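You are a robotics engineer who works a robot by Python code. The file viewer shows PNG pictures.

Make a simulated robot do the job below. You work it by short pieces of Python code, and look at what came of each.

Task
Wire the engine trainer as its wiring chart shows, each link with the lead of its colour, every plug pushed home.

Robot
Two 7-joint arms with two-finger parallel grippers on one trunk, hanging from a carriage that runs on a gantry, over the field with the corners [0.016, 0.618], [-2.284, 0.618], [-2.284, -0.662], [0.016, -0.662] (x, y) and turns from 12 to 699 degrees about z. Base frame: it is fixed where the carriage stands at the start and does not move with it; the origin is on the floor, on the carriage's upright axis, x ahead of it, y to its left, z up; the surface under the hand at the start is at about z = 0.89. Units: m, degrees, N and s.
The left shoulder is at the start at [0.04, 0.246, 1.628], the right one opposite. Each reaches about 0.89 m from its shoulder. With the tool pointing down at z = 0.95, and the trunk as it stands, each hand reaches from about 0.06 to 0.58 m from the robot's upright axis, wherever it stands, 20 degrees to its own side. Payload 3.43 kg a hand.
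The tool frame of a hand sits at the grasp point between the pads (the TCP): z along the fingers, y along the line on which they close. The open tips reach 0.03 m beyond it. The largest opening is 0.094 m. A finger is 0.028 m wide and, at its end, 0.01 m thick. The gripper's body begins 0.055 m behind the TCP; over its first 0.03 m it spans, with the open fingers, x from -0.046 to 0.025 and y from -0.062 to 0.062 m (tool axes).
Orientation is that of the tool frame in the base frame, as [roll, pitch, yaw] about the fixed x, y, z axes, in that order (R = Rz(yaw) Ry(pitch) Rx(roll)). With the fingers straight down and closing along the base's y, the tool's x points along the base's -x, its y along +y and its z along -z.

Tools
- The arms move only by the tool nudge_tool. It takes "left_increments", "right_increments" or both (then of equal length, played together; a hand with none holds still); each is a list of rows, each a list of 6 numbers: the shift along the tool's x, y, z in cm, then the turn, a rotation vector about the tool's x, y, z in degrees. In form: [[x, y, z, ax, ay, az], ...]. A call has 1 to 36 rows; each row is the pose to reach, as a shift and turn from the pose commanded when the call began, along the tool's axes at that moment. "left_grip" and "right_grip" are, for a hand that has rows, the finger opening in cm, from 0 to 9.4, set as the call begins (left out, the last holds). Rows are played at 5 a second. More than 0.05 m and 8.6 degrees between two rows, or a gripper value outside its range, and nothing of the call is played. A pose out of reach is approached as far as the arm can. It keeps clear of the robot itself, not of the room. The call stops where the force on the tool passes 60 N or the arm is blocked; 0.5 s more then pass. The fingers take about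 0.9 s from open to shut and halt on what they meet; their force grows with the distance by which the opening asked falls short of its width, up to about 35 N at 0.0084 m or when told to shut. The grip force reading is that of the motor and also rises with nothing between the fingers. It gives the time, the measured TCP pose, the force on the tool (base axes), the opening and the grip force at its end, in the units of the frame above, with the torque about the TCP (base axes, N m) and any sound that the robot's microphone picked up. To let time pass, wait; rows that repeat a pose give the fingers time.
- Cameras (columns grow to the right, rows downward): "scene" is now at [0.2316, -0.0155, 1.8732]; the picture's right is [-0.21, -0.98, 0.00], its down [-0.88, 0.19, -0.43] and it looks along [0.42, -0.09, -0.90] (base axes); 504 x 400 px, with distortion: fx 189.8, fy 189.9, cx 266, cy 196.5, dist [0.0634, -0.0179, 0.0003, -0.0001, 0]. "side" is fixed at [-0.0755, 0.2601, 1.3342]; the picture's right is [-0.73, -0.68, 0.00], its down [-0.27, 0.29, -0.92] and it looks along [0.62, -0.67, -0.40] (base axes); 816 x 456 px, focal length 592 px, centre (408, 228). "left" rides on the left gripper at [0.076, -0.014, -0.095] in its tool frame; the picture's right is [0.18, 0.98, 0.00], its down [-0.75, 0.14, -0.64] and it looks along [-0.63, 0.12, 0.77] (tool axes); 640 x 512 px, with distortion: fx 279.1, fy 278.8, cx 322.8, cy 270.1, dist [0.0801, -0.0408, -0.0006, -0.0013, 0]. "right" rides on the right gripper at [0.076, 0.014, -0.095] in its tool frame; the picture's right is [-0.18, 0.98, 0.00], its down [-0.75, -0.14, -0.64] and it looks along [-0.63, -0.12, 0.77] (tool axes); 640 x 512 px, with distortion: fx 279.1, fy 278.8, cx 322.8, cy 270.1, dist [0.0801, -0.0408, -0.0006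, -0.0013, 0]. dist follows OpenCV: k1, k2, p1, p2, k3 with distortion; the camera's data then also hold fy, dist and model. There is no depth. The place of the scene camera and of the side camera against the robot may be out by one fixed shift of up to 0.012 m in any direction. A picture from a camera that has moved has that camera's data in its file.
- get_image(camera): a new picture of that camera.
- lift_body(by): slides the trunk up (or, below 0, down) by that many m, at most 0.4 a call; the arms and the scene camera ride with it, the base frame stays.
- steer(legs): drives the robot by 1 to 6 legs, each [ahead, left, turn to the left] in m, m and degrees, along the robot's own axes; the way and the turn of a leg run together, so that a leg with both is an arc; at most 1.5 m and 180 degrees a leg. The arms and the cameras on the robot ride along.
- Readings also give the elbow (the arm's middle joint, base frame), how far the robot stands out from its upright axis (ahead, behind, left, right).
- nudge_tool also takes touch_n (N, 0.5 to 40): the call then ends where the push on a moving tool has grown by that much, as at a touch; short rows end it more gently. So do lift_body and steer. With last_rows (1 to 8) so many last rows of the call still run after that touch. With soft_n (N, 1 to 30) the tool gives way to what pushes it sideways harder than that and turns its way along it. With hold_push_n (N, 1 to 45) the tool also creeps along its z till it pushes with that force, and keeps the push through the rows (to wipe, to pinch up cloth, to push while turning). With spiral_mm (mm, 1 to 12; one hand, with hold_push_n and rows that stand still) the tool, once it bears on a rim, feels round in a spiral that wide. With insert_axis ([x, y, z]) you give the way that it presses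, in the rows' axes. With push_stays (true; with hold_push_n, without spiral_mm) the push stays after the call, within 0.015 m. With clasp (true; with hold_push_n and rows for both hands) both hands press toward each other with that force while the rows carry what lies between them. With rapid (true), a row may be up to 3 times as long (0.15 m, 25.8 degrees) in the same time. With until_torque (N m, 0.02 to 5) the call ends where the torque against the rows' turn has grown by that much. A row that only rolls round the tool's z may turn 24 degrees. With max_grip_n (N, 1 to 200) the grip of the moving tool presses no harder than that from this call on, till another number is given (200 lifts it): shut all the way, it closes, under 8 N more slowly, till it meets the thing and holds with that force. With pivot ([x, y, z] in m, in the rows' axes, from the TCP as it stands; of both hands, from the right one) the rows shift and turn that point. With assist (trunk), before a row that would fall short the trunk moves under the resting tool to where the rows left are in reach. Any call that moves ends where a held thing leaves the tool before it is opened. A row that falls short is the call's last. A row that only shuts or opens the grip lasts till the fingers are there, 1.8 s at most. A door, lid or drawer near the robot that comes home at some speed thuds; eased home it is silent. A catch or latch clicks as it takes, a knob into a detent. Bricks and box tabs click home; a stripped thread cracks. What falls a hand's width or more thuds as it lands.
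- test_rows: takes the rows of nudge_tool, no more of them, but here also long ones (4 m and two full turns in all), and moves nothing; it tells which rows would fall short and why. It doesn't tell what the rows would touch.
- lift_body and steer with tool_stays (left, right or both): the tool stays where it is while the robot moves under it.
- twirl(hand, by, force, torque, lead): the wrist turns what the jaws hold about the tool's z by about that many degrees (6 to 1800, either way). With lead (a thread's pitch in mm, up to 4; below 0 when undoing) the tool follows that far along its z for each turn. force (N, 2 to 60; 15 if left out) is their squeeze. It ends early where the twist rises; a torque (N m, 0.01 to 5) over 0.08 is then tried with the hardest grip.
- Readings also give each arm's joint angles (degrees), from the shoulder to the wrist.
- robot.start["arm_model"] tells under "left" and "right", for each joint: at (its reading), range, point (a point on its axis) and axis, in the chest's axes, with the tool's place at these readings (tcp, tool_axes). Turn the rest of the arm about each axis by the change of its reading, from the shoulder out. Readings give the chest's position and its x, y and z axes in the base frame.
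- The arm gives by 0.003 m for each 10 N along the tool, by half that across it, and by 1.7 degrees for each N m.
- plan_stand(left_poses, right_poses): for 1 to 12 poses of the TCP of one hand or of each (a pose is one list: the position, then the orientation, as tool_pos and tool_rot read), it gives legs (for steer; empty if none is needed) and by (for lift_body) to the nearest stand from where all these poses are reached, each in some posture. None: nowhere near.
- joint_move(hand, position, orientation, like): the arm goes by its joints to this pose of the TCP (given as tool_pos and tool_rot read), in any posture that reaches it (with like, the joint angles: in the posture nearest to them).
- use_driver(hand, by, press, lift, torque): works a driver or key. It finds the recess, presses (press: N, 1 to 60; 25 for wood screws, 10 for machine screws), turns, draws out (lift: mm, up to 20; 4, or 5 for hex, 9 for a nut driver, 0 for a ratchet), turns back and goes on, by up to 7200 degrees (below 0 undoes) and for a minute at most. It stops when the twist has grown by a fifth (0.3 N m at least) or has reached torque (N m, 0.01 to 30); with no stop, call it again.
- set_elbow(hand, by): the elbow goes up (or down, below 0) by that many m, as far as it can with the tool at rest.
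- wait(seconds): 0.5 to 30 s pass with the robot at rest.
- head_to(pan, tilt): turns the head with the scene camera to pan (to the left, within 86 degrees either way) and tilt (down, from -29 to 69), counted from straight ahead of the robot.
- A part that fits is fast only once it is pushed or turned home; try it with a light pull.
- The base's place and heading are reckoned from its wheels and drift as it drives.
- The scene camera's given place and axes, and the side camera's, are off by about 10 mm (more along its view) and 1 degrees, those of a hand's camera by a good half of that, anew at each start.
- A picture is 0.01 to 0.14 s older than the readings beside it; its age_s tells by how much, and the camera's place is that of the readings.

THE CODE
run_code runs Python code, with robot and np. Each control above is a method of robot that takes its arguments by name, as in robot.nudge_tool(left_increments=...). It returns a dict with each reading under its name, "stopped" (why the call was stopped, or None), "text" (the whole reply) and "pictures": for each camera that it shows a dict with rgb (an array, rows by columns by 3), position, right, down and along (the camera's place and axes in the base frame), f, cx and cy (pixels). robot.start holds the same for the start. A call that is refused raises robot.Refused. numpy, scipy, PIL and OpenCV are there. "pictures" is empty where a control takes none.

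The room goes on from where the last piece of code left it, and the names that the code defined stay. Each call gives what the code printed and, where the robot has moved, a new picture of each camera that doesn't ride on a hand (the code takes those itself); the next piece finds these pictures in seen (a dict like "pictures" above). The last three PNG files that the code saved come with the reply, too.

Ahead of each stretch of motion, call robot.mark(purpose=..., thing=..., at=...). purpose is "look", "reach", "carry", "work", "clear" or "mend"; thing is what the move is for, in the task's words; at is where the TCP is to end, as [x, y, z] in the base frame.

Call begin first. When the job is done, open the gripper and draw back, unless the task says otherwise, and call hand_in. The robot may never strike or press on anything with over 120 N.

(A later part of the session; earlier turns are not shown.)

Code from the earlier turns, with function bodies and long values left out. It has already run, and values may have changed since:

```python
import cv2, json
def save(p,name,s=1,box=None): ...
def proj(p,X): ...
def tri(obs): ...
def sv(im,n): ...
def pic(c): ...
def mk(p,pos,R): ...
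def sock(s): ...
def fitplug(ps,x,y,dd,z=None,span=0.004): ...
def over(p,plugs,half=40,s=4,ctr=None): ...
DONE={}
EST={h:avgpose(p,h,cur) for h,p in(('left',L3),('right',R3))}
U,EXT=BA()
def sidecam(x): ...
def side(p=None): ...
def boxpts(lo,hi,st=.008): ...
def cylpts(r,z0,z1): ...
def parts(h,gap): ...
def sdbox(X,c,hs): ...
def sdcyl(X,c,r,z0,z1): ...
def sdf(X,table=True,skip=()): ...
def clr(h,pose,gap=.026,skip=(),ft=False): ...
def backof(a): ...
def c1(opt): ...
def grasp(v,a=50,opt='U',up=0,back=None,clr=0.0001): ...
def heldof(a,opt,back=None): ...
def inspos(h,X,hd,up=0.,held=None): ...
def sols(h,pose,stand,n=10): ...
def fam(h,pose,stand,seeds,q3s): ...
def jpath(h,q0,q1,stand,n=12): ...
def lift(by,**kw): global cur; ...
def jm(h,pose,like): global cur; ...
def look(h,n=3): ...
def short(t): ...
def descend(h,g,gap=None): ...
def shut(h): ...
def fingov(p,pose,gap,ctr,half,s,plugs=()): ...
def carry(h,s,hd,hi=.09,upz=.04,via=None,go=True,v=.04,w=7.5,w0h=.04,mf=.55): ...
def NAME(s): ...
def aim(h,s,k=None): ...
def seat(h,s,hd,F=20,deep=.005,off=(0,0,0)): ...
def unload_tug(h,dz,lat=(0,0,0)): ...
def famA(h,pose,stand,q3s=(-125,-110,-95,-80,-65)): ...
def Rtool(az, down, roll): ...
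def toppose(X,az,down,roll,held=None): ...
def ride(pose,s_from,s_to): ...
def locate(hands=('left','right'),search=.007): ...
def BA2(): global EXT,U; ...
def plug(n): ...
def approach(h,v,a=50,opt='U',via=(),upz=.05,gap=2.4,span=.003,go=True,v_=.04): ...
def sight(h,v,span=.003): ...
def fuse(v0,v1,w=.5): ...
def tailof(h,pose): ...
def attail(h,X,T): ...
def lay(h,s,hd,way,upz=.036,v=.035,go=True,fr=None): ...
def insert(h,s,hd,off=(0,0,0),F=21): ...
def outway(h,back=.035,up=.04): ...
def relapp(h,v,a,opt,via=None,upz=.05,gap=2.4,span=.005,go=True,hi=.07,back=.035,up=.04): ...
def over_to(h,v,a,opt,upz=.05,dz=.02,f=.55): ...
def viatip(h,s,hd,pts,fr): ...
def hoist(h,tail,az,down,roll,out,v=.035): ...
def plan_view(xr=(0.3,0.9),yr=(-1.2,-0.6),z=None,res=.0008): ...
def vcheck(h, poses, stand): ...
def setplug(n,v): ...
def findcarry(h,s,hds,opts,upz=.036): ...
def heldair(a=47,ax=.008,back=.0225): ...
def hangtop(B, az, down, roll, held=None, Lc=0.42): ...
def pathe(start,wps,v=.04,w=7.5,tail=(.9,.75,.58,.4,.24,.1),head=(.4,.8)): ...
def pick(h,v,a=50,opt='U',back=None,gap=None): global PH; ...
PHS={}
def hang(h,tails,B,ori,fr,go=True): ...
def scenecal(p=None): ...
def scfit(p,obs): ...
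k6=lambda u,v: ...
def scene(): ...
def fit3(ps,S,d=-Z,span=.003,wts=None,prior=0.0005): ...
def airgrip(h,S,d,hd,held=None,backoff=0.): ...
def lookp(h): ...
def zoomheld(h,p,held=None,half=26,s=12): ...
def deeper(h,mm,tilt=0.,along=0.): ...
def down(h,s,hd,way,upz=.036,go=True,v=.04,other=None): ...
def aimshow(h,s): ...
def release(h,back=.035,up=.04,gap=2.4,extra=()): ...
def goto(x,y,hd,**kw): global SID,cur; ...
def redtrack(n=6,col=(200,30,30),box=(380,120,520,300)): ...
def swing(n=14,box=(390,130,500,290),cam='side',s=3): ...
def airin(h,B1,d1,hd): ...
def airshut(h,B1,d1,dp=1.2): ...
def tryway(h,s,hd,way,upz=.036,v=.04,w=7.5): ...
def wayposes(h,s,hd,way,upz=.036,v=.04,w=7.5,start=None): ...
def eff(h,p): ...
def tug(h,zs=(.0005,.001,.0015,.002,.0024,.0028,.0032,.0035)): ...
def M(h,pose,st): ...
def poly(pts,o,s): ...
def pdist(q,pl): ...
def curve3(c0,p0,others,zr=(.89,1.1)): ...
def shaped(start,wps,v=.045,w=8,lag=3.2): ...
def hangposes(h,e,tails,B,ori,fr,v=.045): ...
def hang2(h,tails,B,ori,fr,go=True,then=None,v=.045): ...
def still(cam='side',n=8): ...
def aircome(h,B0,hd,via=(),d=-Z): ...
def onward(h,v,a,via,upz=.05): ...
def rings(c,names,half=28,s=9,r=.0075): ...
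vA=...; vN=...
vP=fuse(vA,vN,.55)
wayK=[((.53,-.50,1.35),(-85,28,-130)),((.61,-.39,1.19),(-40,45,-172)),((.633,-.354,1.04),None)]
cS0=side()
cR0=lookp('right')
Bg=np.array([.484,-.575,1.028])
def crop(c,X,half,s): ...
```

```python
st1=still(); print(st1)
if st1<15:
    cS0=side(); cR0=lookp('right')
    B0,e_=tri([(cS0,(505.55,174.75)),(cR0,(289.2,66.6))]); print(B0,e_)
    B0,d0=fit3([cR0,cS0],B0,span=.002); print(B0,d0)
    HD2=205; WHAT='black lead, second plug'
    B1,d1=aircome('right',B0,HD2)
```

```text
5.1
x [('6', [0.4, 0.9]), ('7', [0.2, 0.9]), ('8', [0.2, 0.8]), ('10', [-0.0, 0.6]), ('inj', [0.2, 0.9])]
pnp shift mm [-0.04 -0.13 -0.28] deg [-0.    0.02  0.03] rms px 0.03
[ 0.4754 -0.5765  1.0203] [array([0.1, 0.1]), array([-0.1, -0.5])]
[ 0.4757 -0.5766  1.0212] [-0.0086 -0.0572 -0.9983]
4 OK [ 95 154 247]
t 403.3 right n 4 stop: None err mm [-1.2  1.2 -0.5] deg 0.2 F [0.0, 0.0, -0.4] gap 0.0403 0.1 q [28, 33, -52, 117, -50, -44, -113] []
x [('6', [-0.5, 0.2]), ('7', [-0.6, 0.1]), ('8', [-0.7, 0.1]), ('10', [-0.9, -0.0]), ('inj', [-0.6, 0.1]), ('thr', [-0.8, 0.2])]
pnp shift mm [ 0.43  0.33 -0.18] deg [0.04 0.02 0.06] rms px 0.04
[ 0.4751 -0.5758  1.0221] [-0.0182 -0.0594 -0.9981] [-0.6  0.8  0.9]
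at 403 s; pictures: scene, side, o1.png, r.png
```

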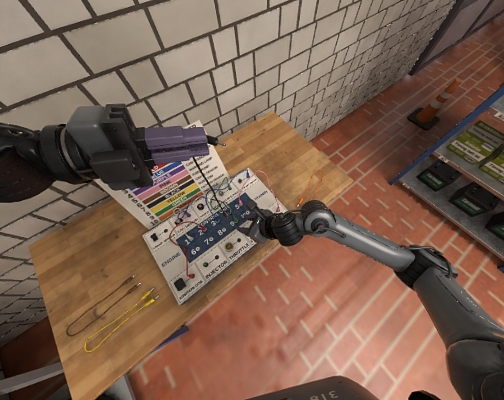

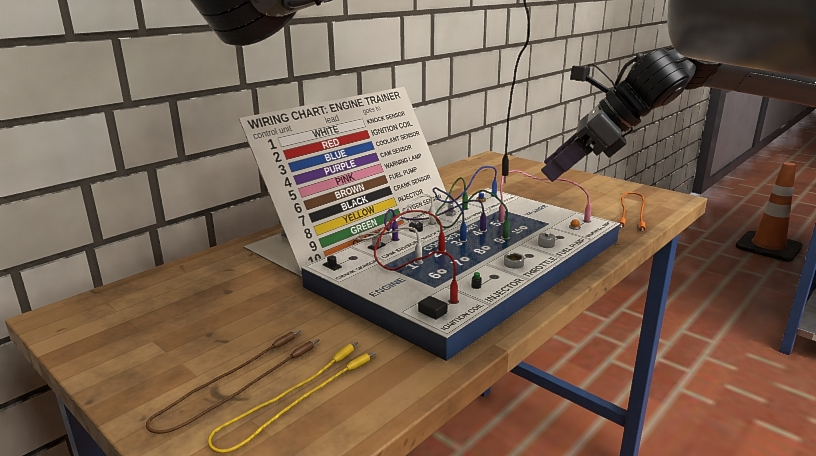

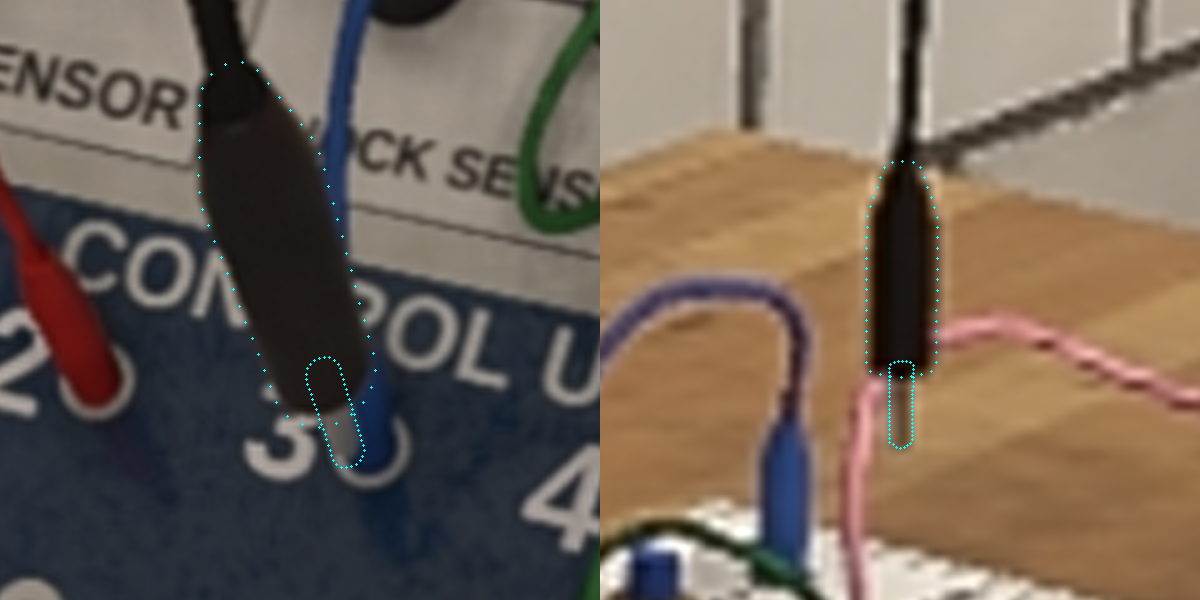

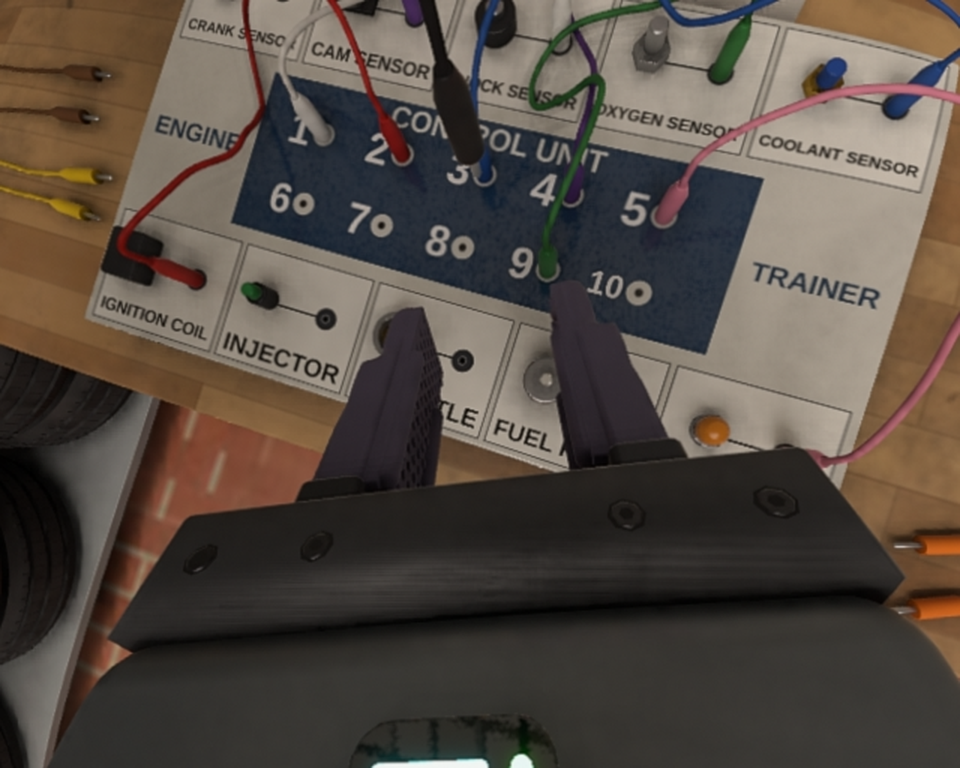

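```python
c2=airin('right',B1,d1,HD2)
```

```text
t 404.9 right n 6 stop: None err mm [-0.3  0.9  1. ] deg 0.3 F [0.3, 0.6, -0.4] gap 0.0261 0.0 q [36, 21, -56, 105, -53, -49, -113] []
x [('6', [-0.3, 1.1]), ('7', [-0.4, 0.9]), ('8', [-0.5, 0.7]), ('10', [-0.7, 0.4]), ('inj', [-0.5, 1.0])]
pnp shift mm [ 0.79 -0.42 -0.41] deg [-0.03  0.01  0.11] rms px 0.02
in tool mm [-8.3 -0.3 40.3] [-0.682 -0.003  0.731] want (array([-0.0078,  0.    ,  0.0408]), array([-0.682 ,  0.    ,  0.7314]))
at 405 s; pictures: scene, side, o1.png
```

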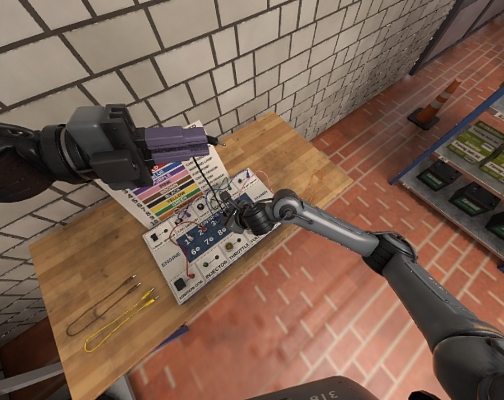

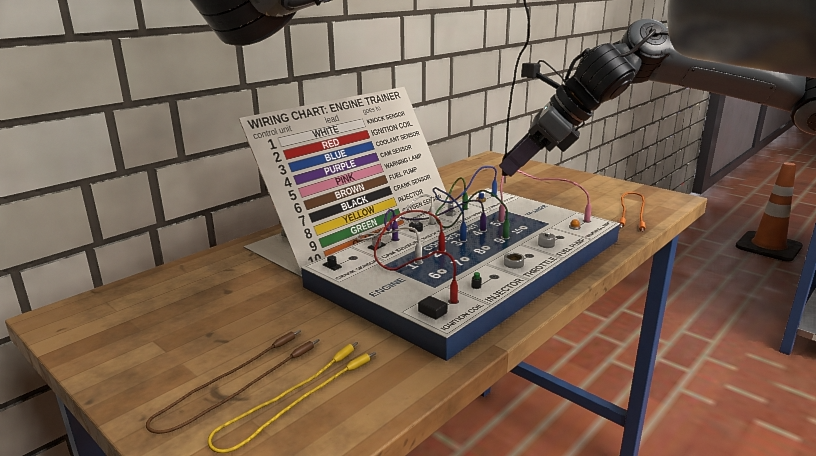

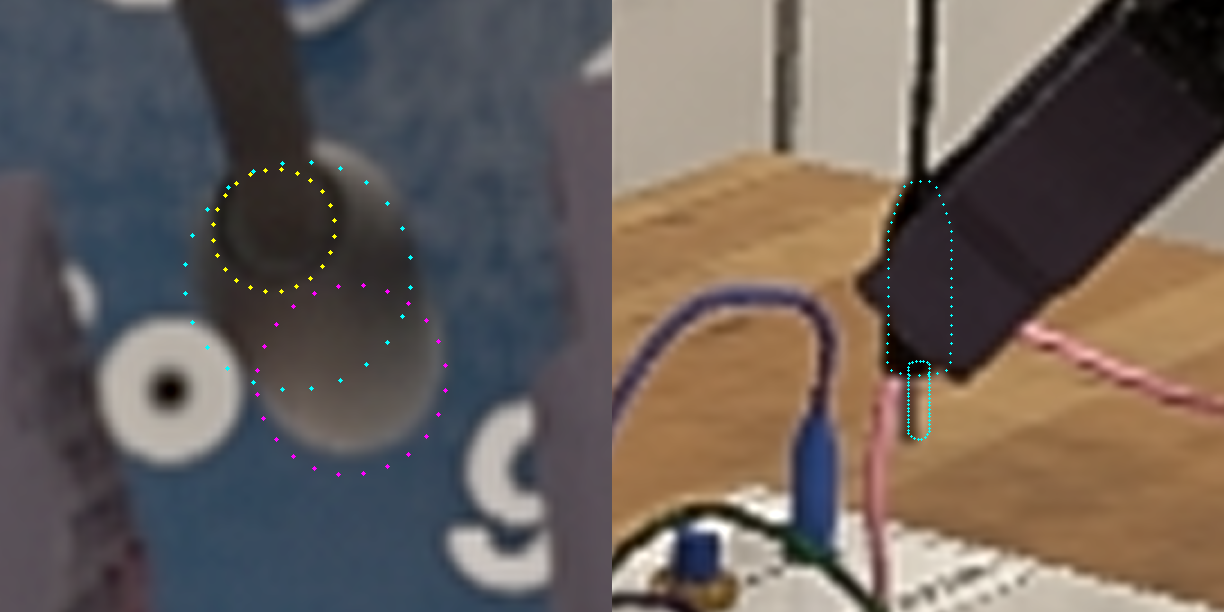

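```python
if airshut('right',B1,d1,-.7):
    WHAT='black lead, first plug'
    ps,fin=wayposes('left','crank',170,wayK); ef=[eff('left',p) for p in ps]; print('now',round(eff('left',EST['left']),3),np.round(ef[::2],2),clr('left',fin,.024))
    if max(ef[2:])<.415 and down('left','crank',170,wayK): p=aimshow('left','crank')
```

```text
t 405.8 right n 1 stop: None err mm [-2.7  0.2  0.2] deg 0.1 F [-0.6, -0.5, -0.3] gap 0.0105 35.0 q [36, 21, -56, 105, -53, -49, -113] []
now 0.429 [0.43 0.42 0.4  0.39 0.37 0.35 0.34 0.33 0.33 0.34 0.36] [3, 37, 127]
at 406 s; pictures: scene, side, o1.png
```

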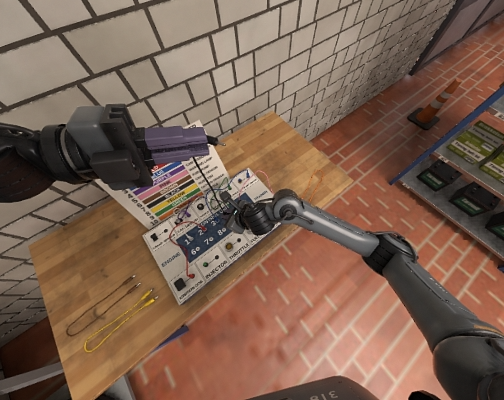

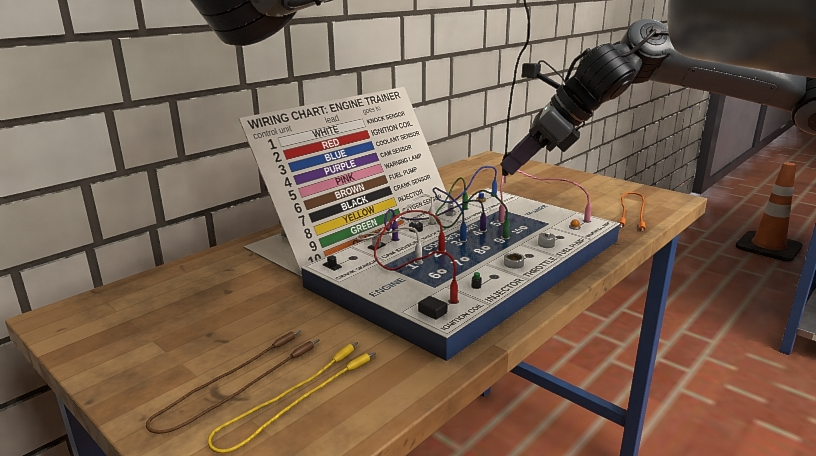

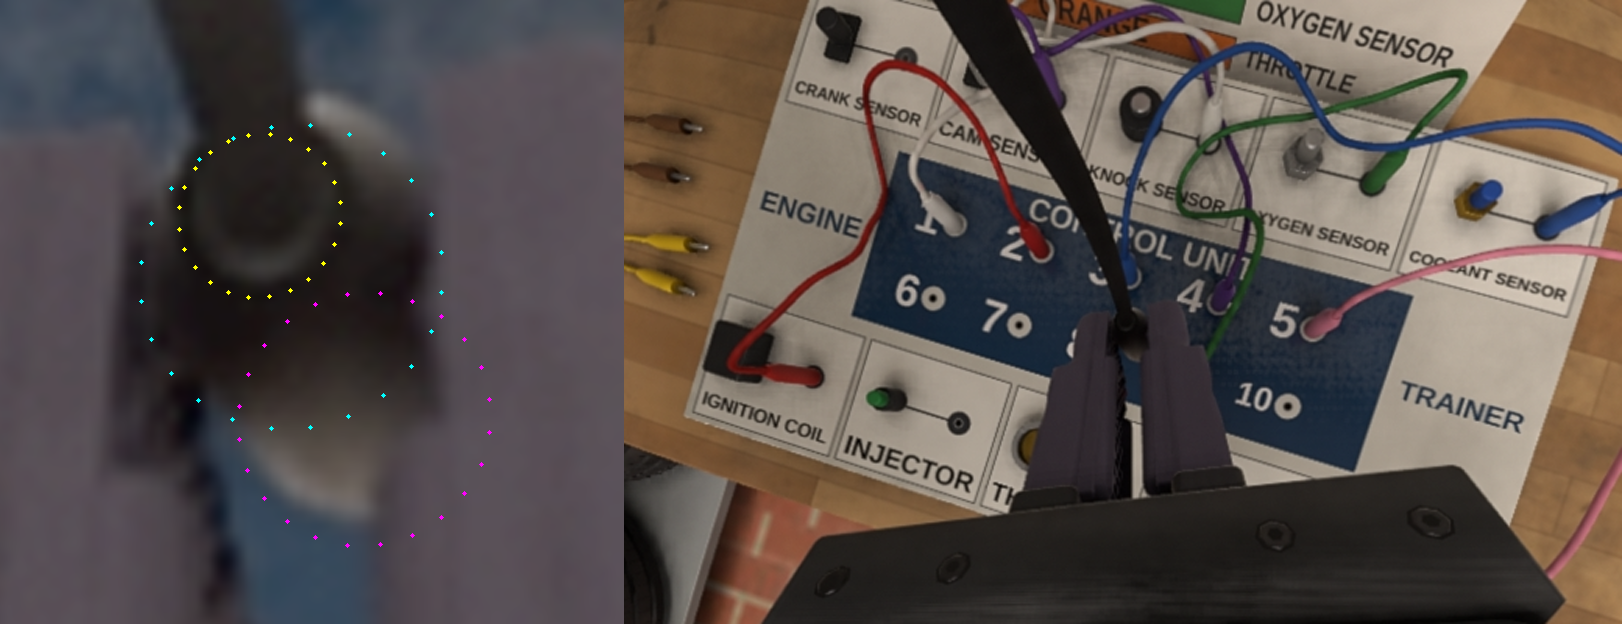

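```python
deeper('right',-.7)
if down('left','crank',170,wayK): p=aimshow('left','crank')
```

```text
21 OK hand clear [ 22  63 160] to other hand 0.15 span [0.39 0.38 0.35 0.32 0.3  0.28 0.27 0.26 0.26 0.27 0.29]
t 410.4 left n 21 stop: None err mm [0.7 1.8 2.1] deg 0.4 F [0.4, 1.1, -1.7] gap 0.0099 35.2 q [36, 61, -76, 107, -9, -58, -77] []
x []
tip - socket mm [ 0.1  1.  22.5] lean deg 0.1
at 411 s; pictures: scene, side, o1.png, r.png, s.png
```

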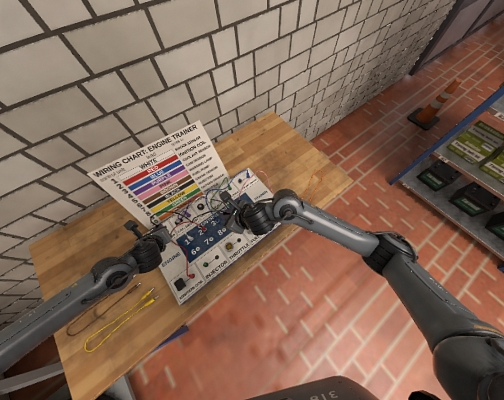

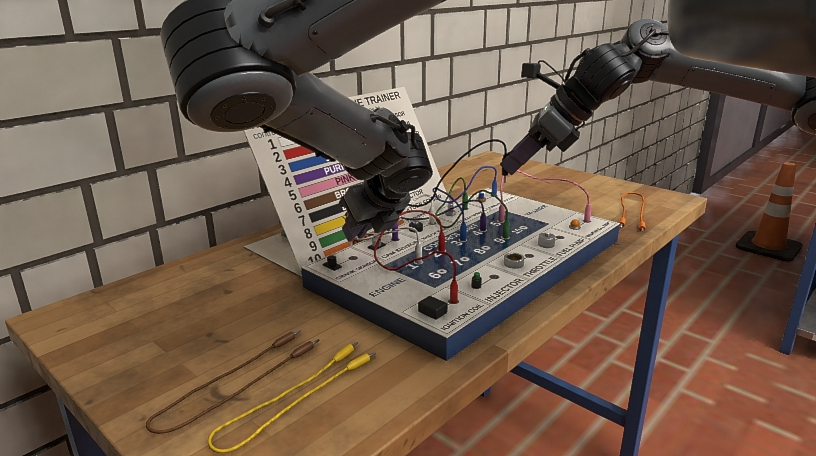

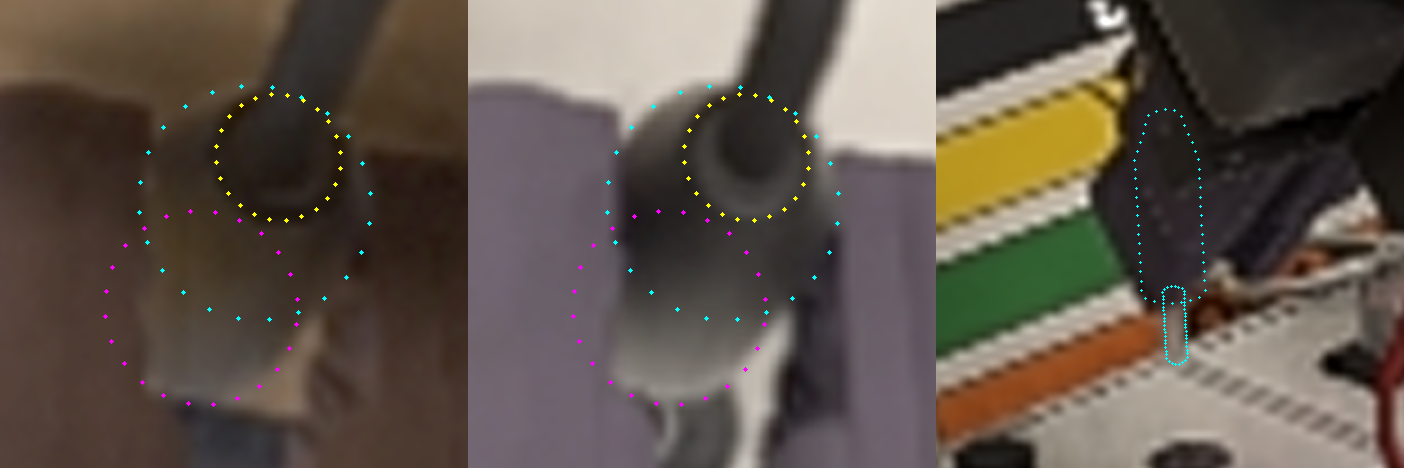

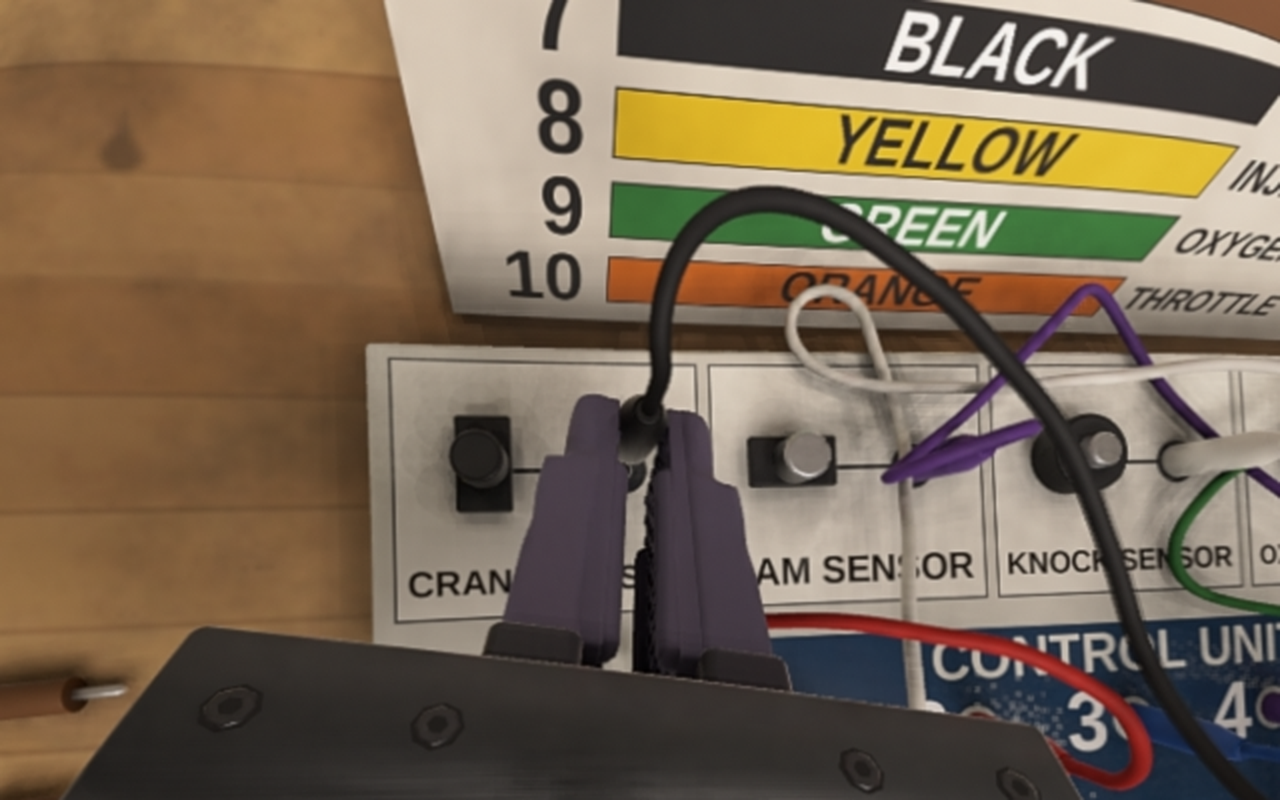

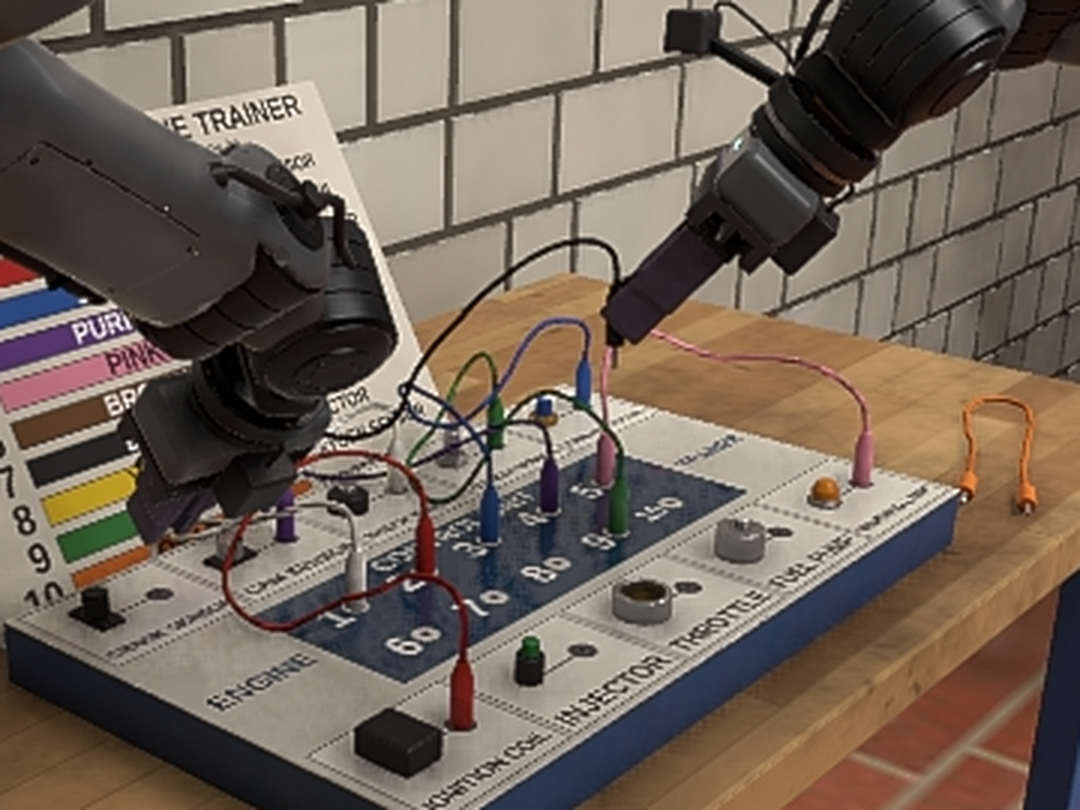

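```python
P,T=EST['left']; c=mk(p,P+T@EXT['left'][0],T@EXT['left'][1]); sv(rings(c,['crank','knock']),'o1.png')
ok=insert('left','crank',170); print(ok)
```

```text
t 412.0 left n 4 stop: None err mm [ 0.1 -0.1 -0.1] deg 0.1 F [-0.4, 0.1, 1.1] gap 0.0099 34.5 q [35, 59, -78, 104, -4, -56, -80] []
t 416.5 press: stopped in row 3 (left hand): it sank and bears again, or is held from two sides; the commanded pose is now the measured one F [2.1, 0.0, -1.0] tq [-0.05, -0.08, 0.01] gap 0.0099 shoulder mm -0.1 {'left_mean force': [-2.15, 0.87, 8.39], 'right_mean force': [-0.08, -0.08, 0.05], 'the left tool went since the first touch': [-0.0024, 0.0005, -0.0166], 'heard': 'snap', 'stopped in row 3 (left hand)': 'it sank and bears again, or is held from two sides; the commanded pose is now the measured one'}
x []
seated: shoulder - socket mm [-0.4  1.2 -1. ] in tool y -1.09
t 418.2 tug: stopped in row 6 ( F [2.4, -0.4, -0.9] rose mm 0.0 None None
True
at 418 s; pictures: scene, side, o1.png
```

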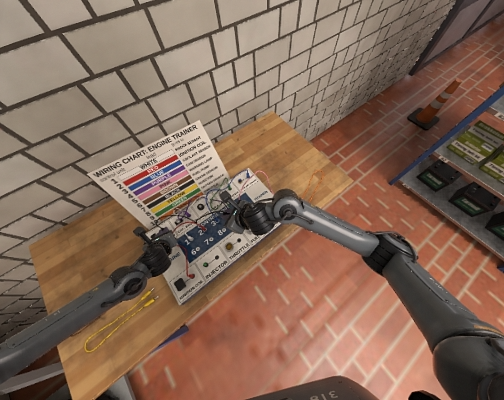

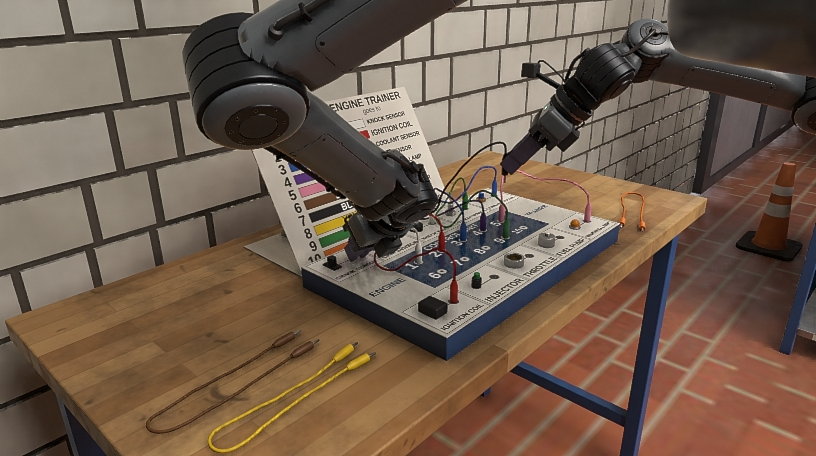

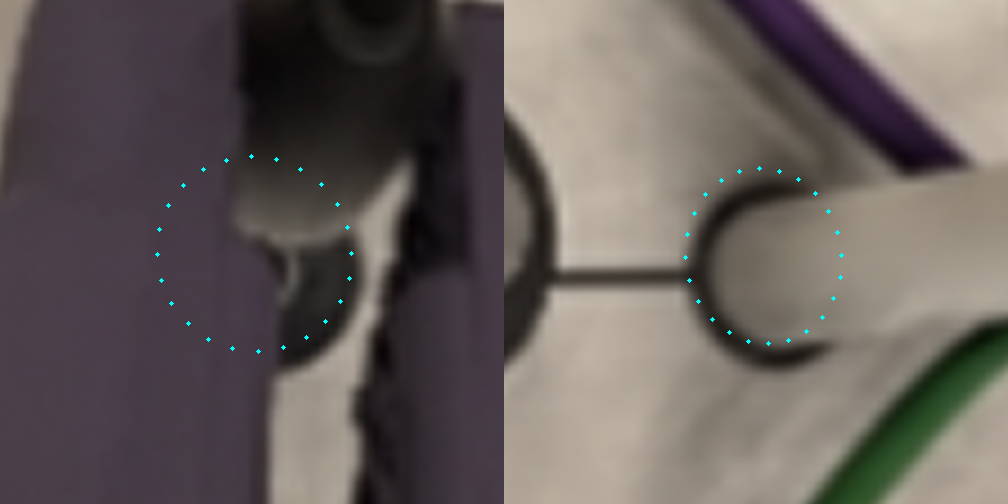

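```python
pk=(np.array([.55,-.24,1.07]),Rtool(-50,48,-105))
if release('left',up=.06,extra=[pk]):
    WHAT='black lead, second plug'
    save(pic('left'),'c.png',1.5,(0,0,640,400))
    if down('right','7',200,[((.483,-.50,1.03),None)],v=.03): p=aimshow('right','7')
```

```text
t 422.1 left n 15 stop: None err mm [-0.3 -0.3  1.9] deg 0.3 F [-0.2, 0.7, 0.3] gap 0.0239 0.1 q [22, 100, -65, 126, -6, -11, -25] []
7 OK hand clear [ 40  66 164] to other hand 0.225 span [0.34 0.29 0.27 0.28]
t 423.9 right n 7 stop: None err mm [0.7 0.1 0.1] deg 0.4 F [0.9, -0.2, -0.1] gap 0.0105 35.1 q [34, 13, -76, 91, -16, -48, -126] []
x [('6', [1.0, -0.0]), ('8', [0.8, -0.5])]
pnp shift mm [-0.13 -0.23 -0.61] deg [-0.01  0.    0.13] rms px 0.01
tip - socket mm [ 0.8 -1.2 21.5] lean deg 0.2
at 424 s; pictures: scene, side, o1.png, r.png, s.png
```

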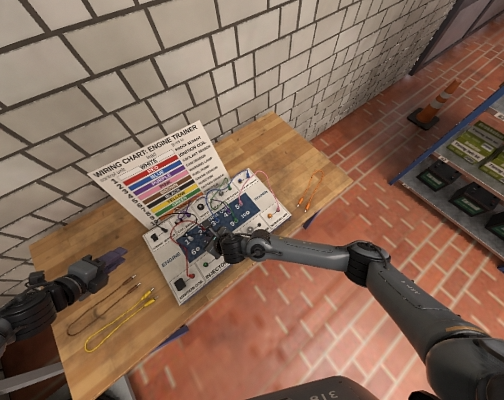

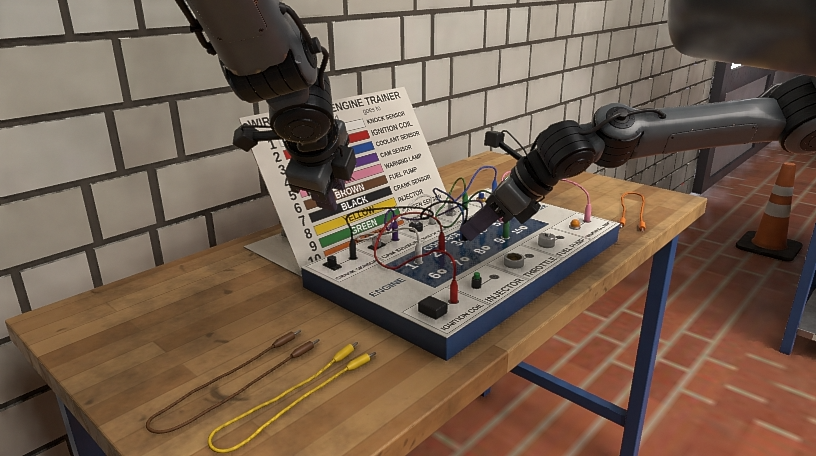

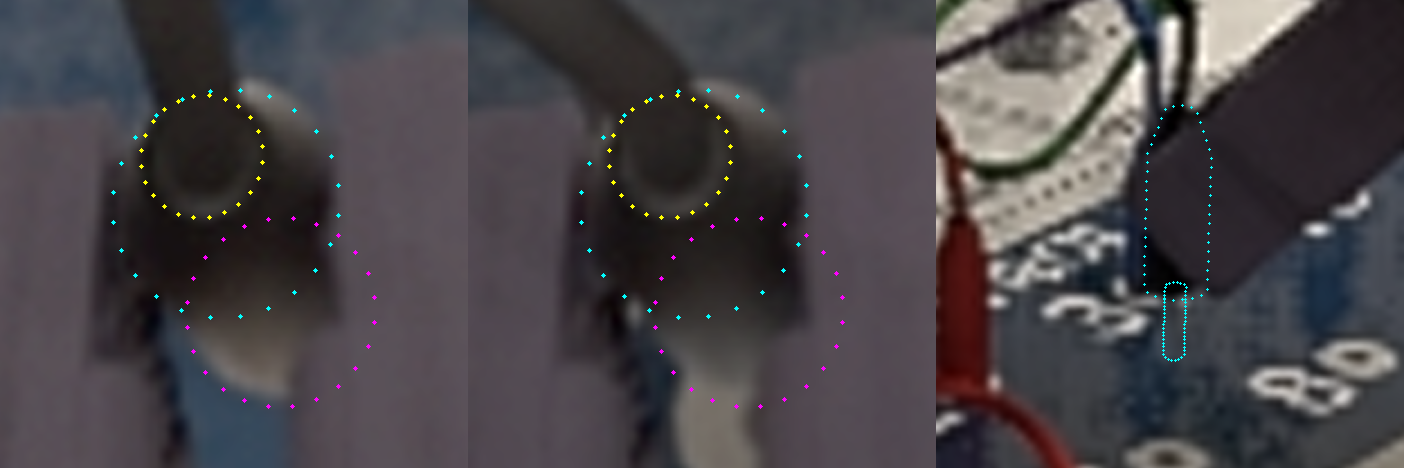

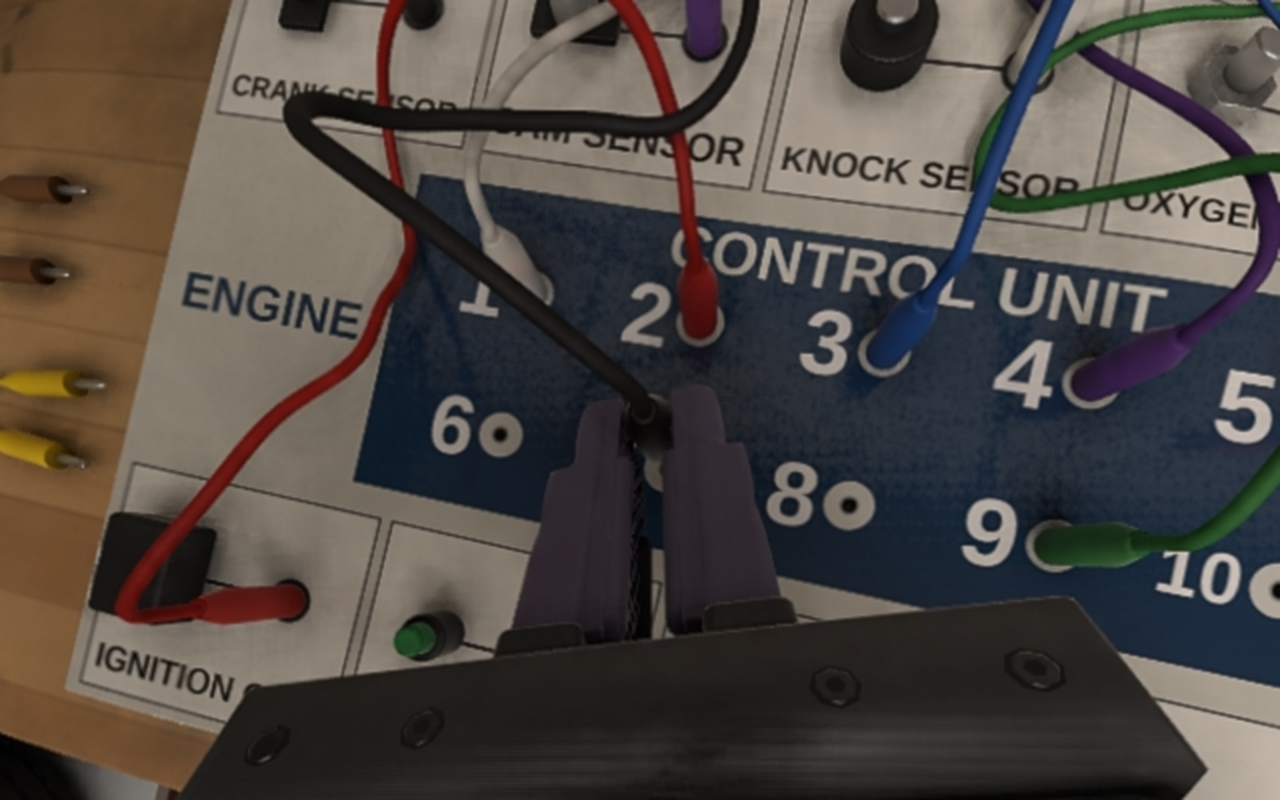

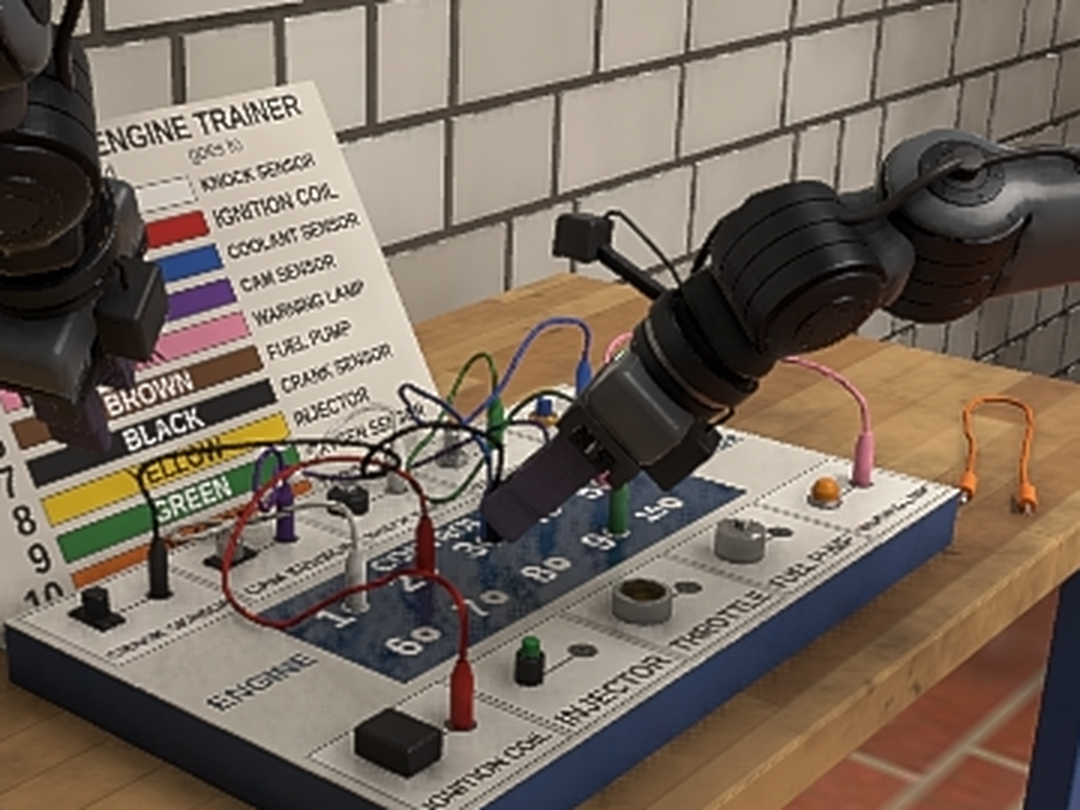

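```python
ok=insert('right','7',200); print(ok)
```

```text
t 425.3 right n 4 stop: None err mm [-1.   1.3 -0.6] deg 0.5 F [-1.1, -0.9, -0.1] gap 0.0105 35.2 q [34, 12, -78, 88, -14, -46, -127] []
t 429.0 press: stopped in row 3 (right hand): it sank and bears again, or is held from two sides; the commanded pose is now the measured one F [1.0, -2.0, -0.3] tq [-0.05, -0.1, -0.02] gap 0.0105 shoulder mm -0.7 {'left_mean force': [-0.1, -0.08, -0.07], 'right_mean force': [-2.33, -1.49, 8.06], 'the right tool went since the first touch': [-0.0009, -0.0005, -0.0153], 'heard': 'snap', 'stopped in row 3 (right hand)': 'it sank and bears again, or is held from two sides; the commanded pose is now the measured one'}
x [('6', [-0.2, 0.0]), ('8', [-0.5, 0.2])]
pnp shift mm [ 0.34 -0.18  0.17] deg [-0.   -0.    0.13] rms px 0.01
seated: shoulder - socket mm [-0.3  0.1 -0.7] in tool y -0.23
t 430.8 tug: NO STOP F [3.9, -0.7, 0.3] rose mm 0.1 None None
False
at 431 s; pictures: scene, side
```

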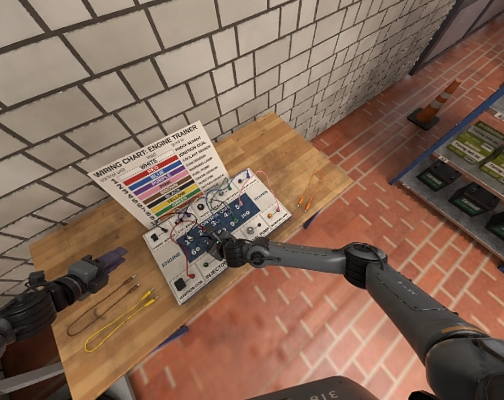

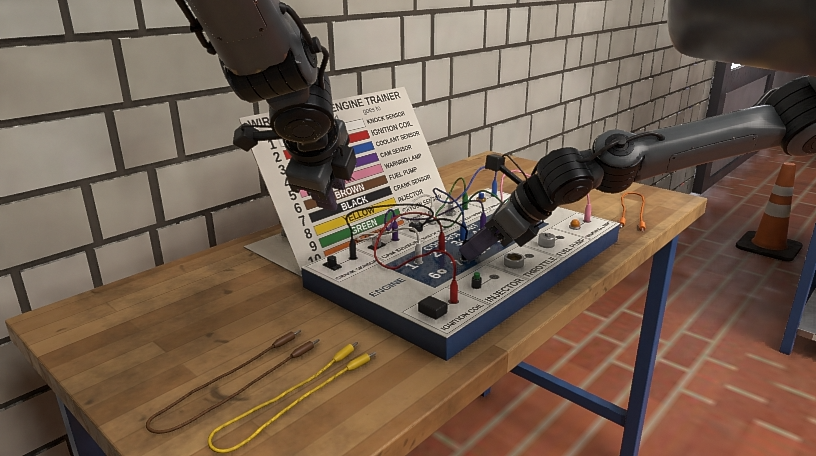

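```python
DONE['7']='black'
pk=(np.array([.32,-.67,1.11]),Rtool(15,47,180))
if release('right',up=.06,extra=[pk]):
    WHAT='brown lead, first plug'
    cRa=lookp('right'); save(cRa,'r.png',2,(0,0,640,400)); cS=side()
    for n in('brown0','brown1','yellow0','yellow1'): print(n,plug(n),fitplug(cS,*plug(n),span=.004))
    vA=plug('brown1')
    vN=approach('left',vA,47,via=[(np.array([.555,-.17,1.02]),Rtool(-75,47,-40))]); print(vA)
```

```text
t 434.7 right n 15 stop: None err mm [-2.  -0.3  2.7] deg 0.4 F [-1.0, 0.0, 0.0] gap 0.0244 0.2 q [20, 42, -37, 135, -65, -48, -92] []
x [('6', [-0.8, 0.2]), ('8', [-0.8, 0.2]), ('10', [-0.7, 0.0]), ('inj', [-1.0, 0.1]), ('thr', [-0.8, 0.0])]
pnp shift mm [-0.15  0.1   0.9 ] deg [ 0.11 -0.02 -0.07] rms px 0.04
brown0 [  0.5222  -0.1704 -86.1307] [  0.5239  -0.1691 -86.6379]
brown1 [  0.5621  -0.1677 -85.876 ] [  0.5638  -0.1668 -86.0382]
yellow0 [  0.4405  -0.2008 -92.8744] [  0.4412  -0.2015 -91.8294]
yellow1 [  0.4748  -0.2009 -81.3744] [  0.4741  -0.1998 -84.0029]
12 OK way [50 99 75] grasp [104, 49, 25]
t 437.6 left n 12 stop: None err mm [-1.7 -0.4 -0.1] deg 0.4 F [0.5, 0.3, 0.1] gap 0.0239 0.1 q [19, 82, -71, 81, -10, 40, 39] []
plug [  0.5627  -0.1625 -86.8625] shift [ 0.6  5.3 -1. ]
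[  0.5621  -0.1677 -85.876 ]
at 438 s; pictures: scene, side, r.png, o1.png
```

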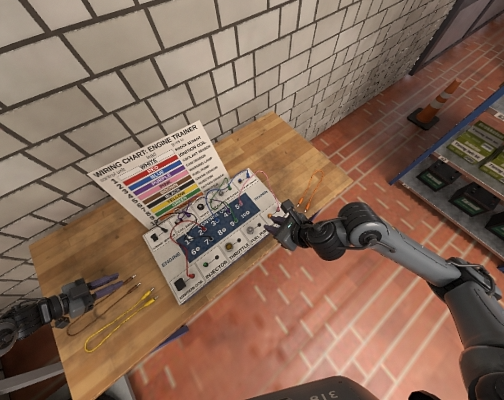

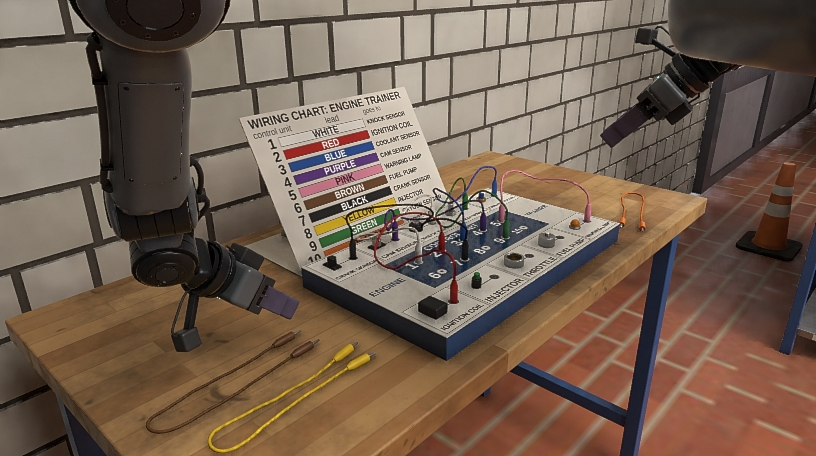

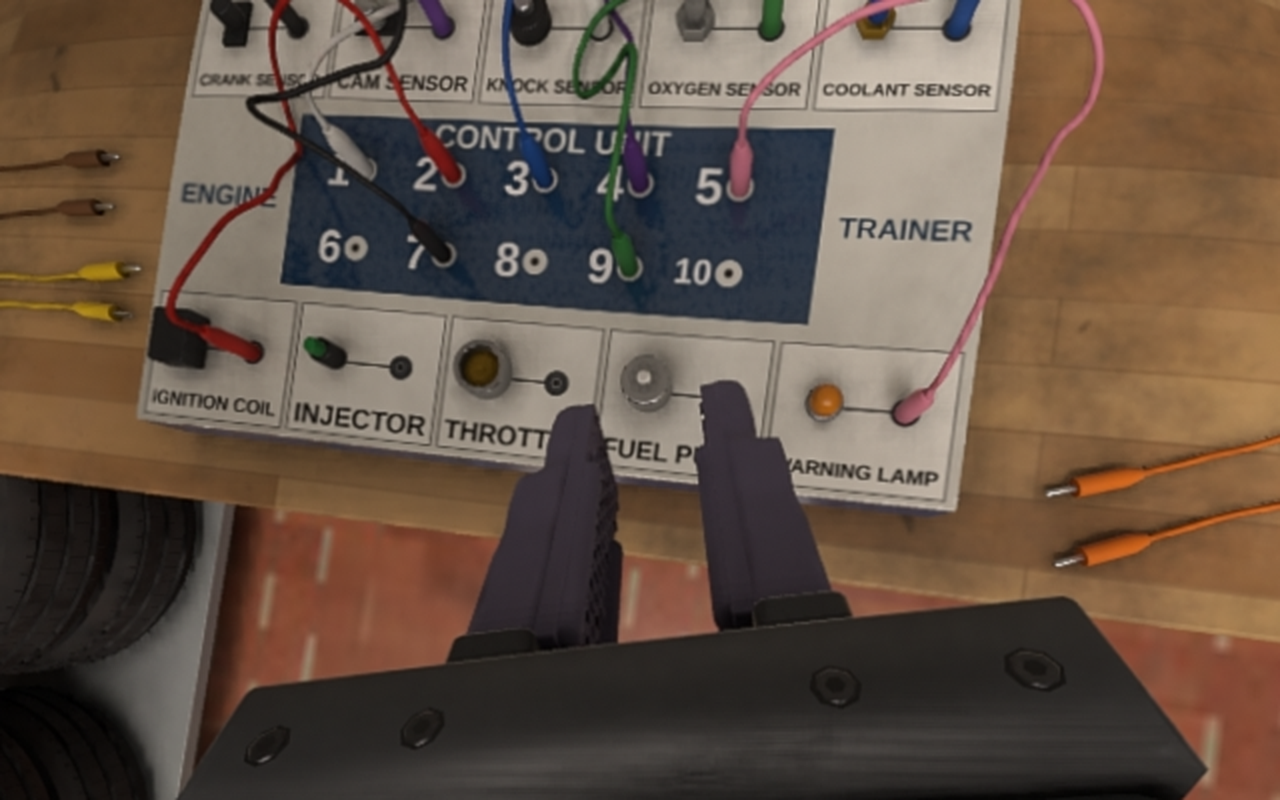

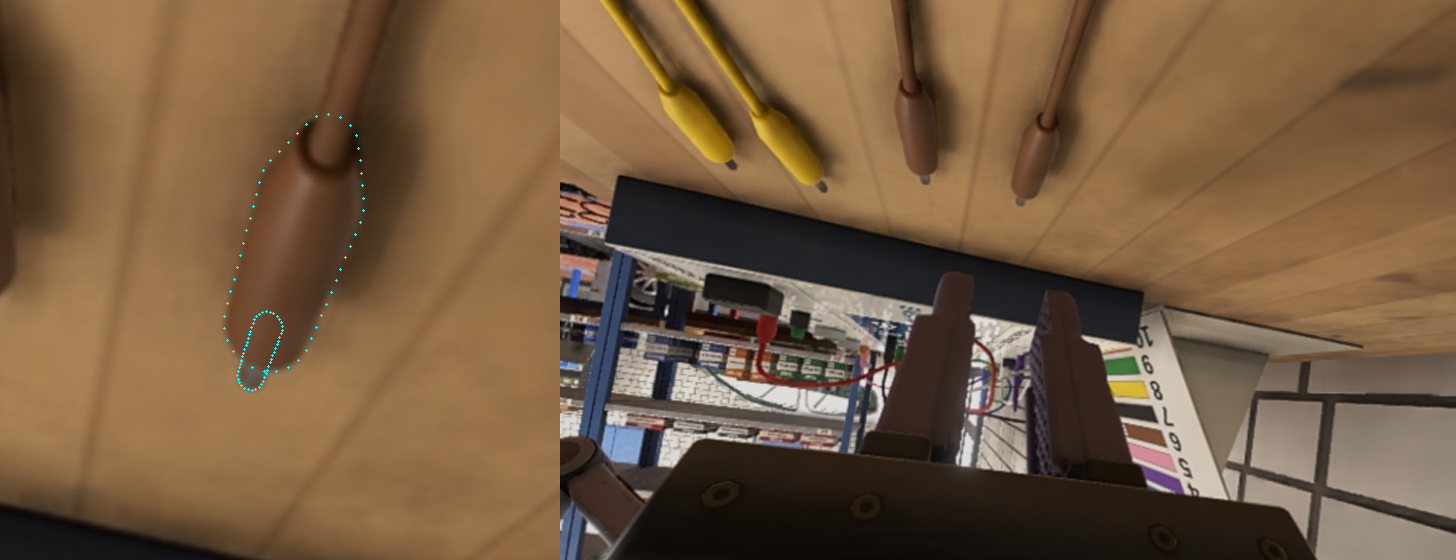

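```python
vP=np.array([.5628,-.1650,-86.4])
ok=pick('left',vP,47)
sv(np.hstack([zoomheld('left',PHS['left']),cv2.resize(PHS['left']['rgb'][:400],(998,624),interpolation=cv2.INTER_CUBIC)]),'o1.png')
wayN=[((.48,-.58,1.35),(-90,28,-130)),((.49,-.46,1.19),(-50,45,-172)),((.486,-.418,1.04),None)]
for hd in(150,165):
  for B,ori in(((.46,-.63,1.09),(-115,10,-75)),):
    for tails,fr in(([(.575,-.11,1.22),(.57,-.19,1.41),(.51,-.40,1.47)],[.45,.8,1.]),([(.59,-.13,1.22),(.59,-.24,1.41),(.53,-.43,1.46)],[.55,.9,1.])):
      hang2('left',tails,B,ori,fr,go=False,then=('6',hd,wayN))
  print(hd,clr('left',inspos('left',sock('6'),hd,0),.024))
```

```text
t 440.9 left n 7 stop: stopped in row 7 (left hand): the force on the tool changed by as much as was asked; the commanded pose now lies on the row's line, as far along as the tool got err mm [-1.  -1.1  1.2] deg 0.3 F [0.4, 0.0, -0.1] gap 0.0239 0.1 q [18, 74, -72, 70, -10, 42, 35] []
t 441.6 left n 1 stop: None err mm [-0.4 -0.5  0.3] deg 0.1 F [0.1, 0.5, 0.0] gap 0.0098 35.1 q [18, 74, -72, 70, -10, 42, 35] []
dz 0.6 held True
29 OK | OK [107  57  33]
29 OK | OK [107  57  33]
150 [2, 7, 106]
29 OK | OK [107  57  33]
29 OK | OK [107  57  33]
165 [2, 14, 111]
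at 442 s; pictures: scene, side, o1.png
```

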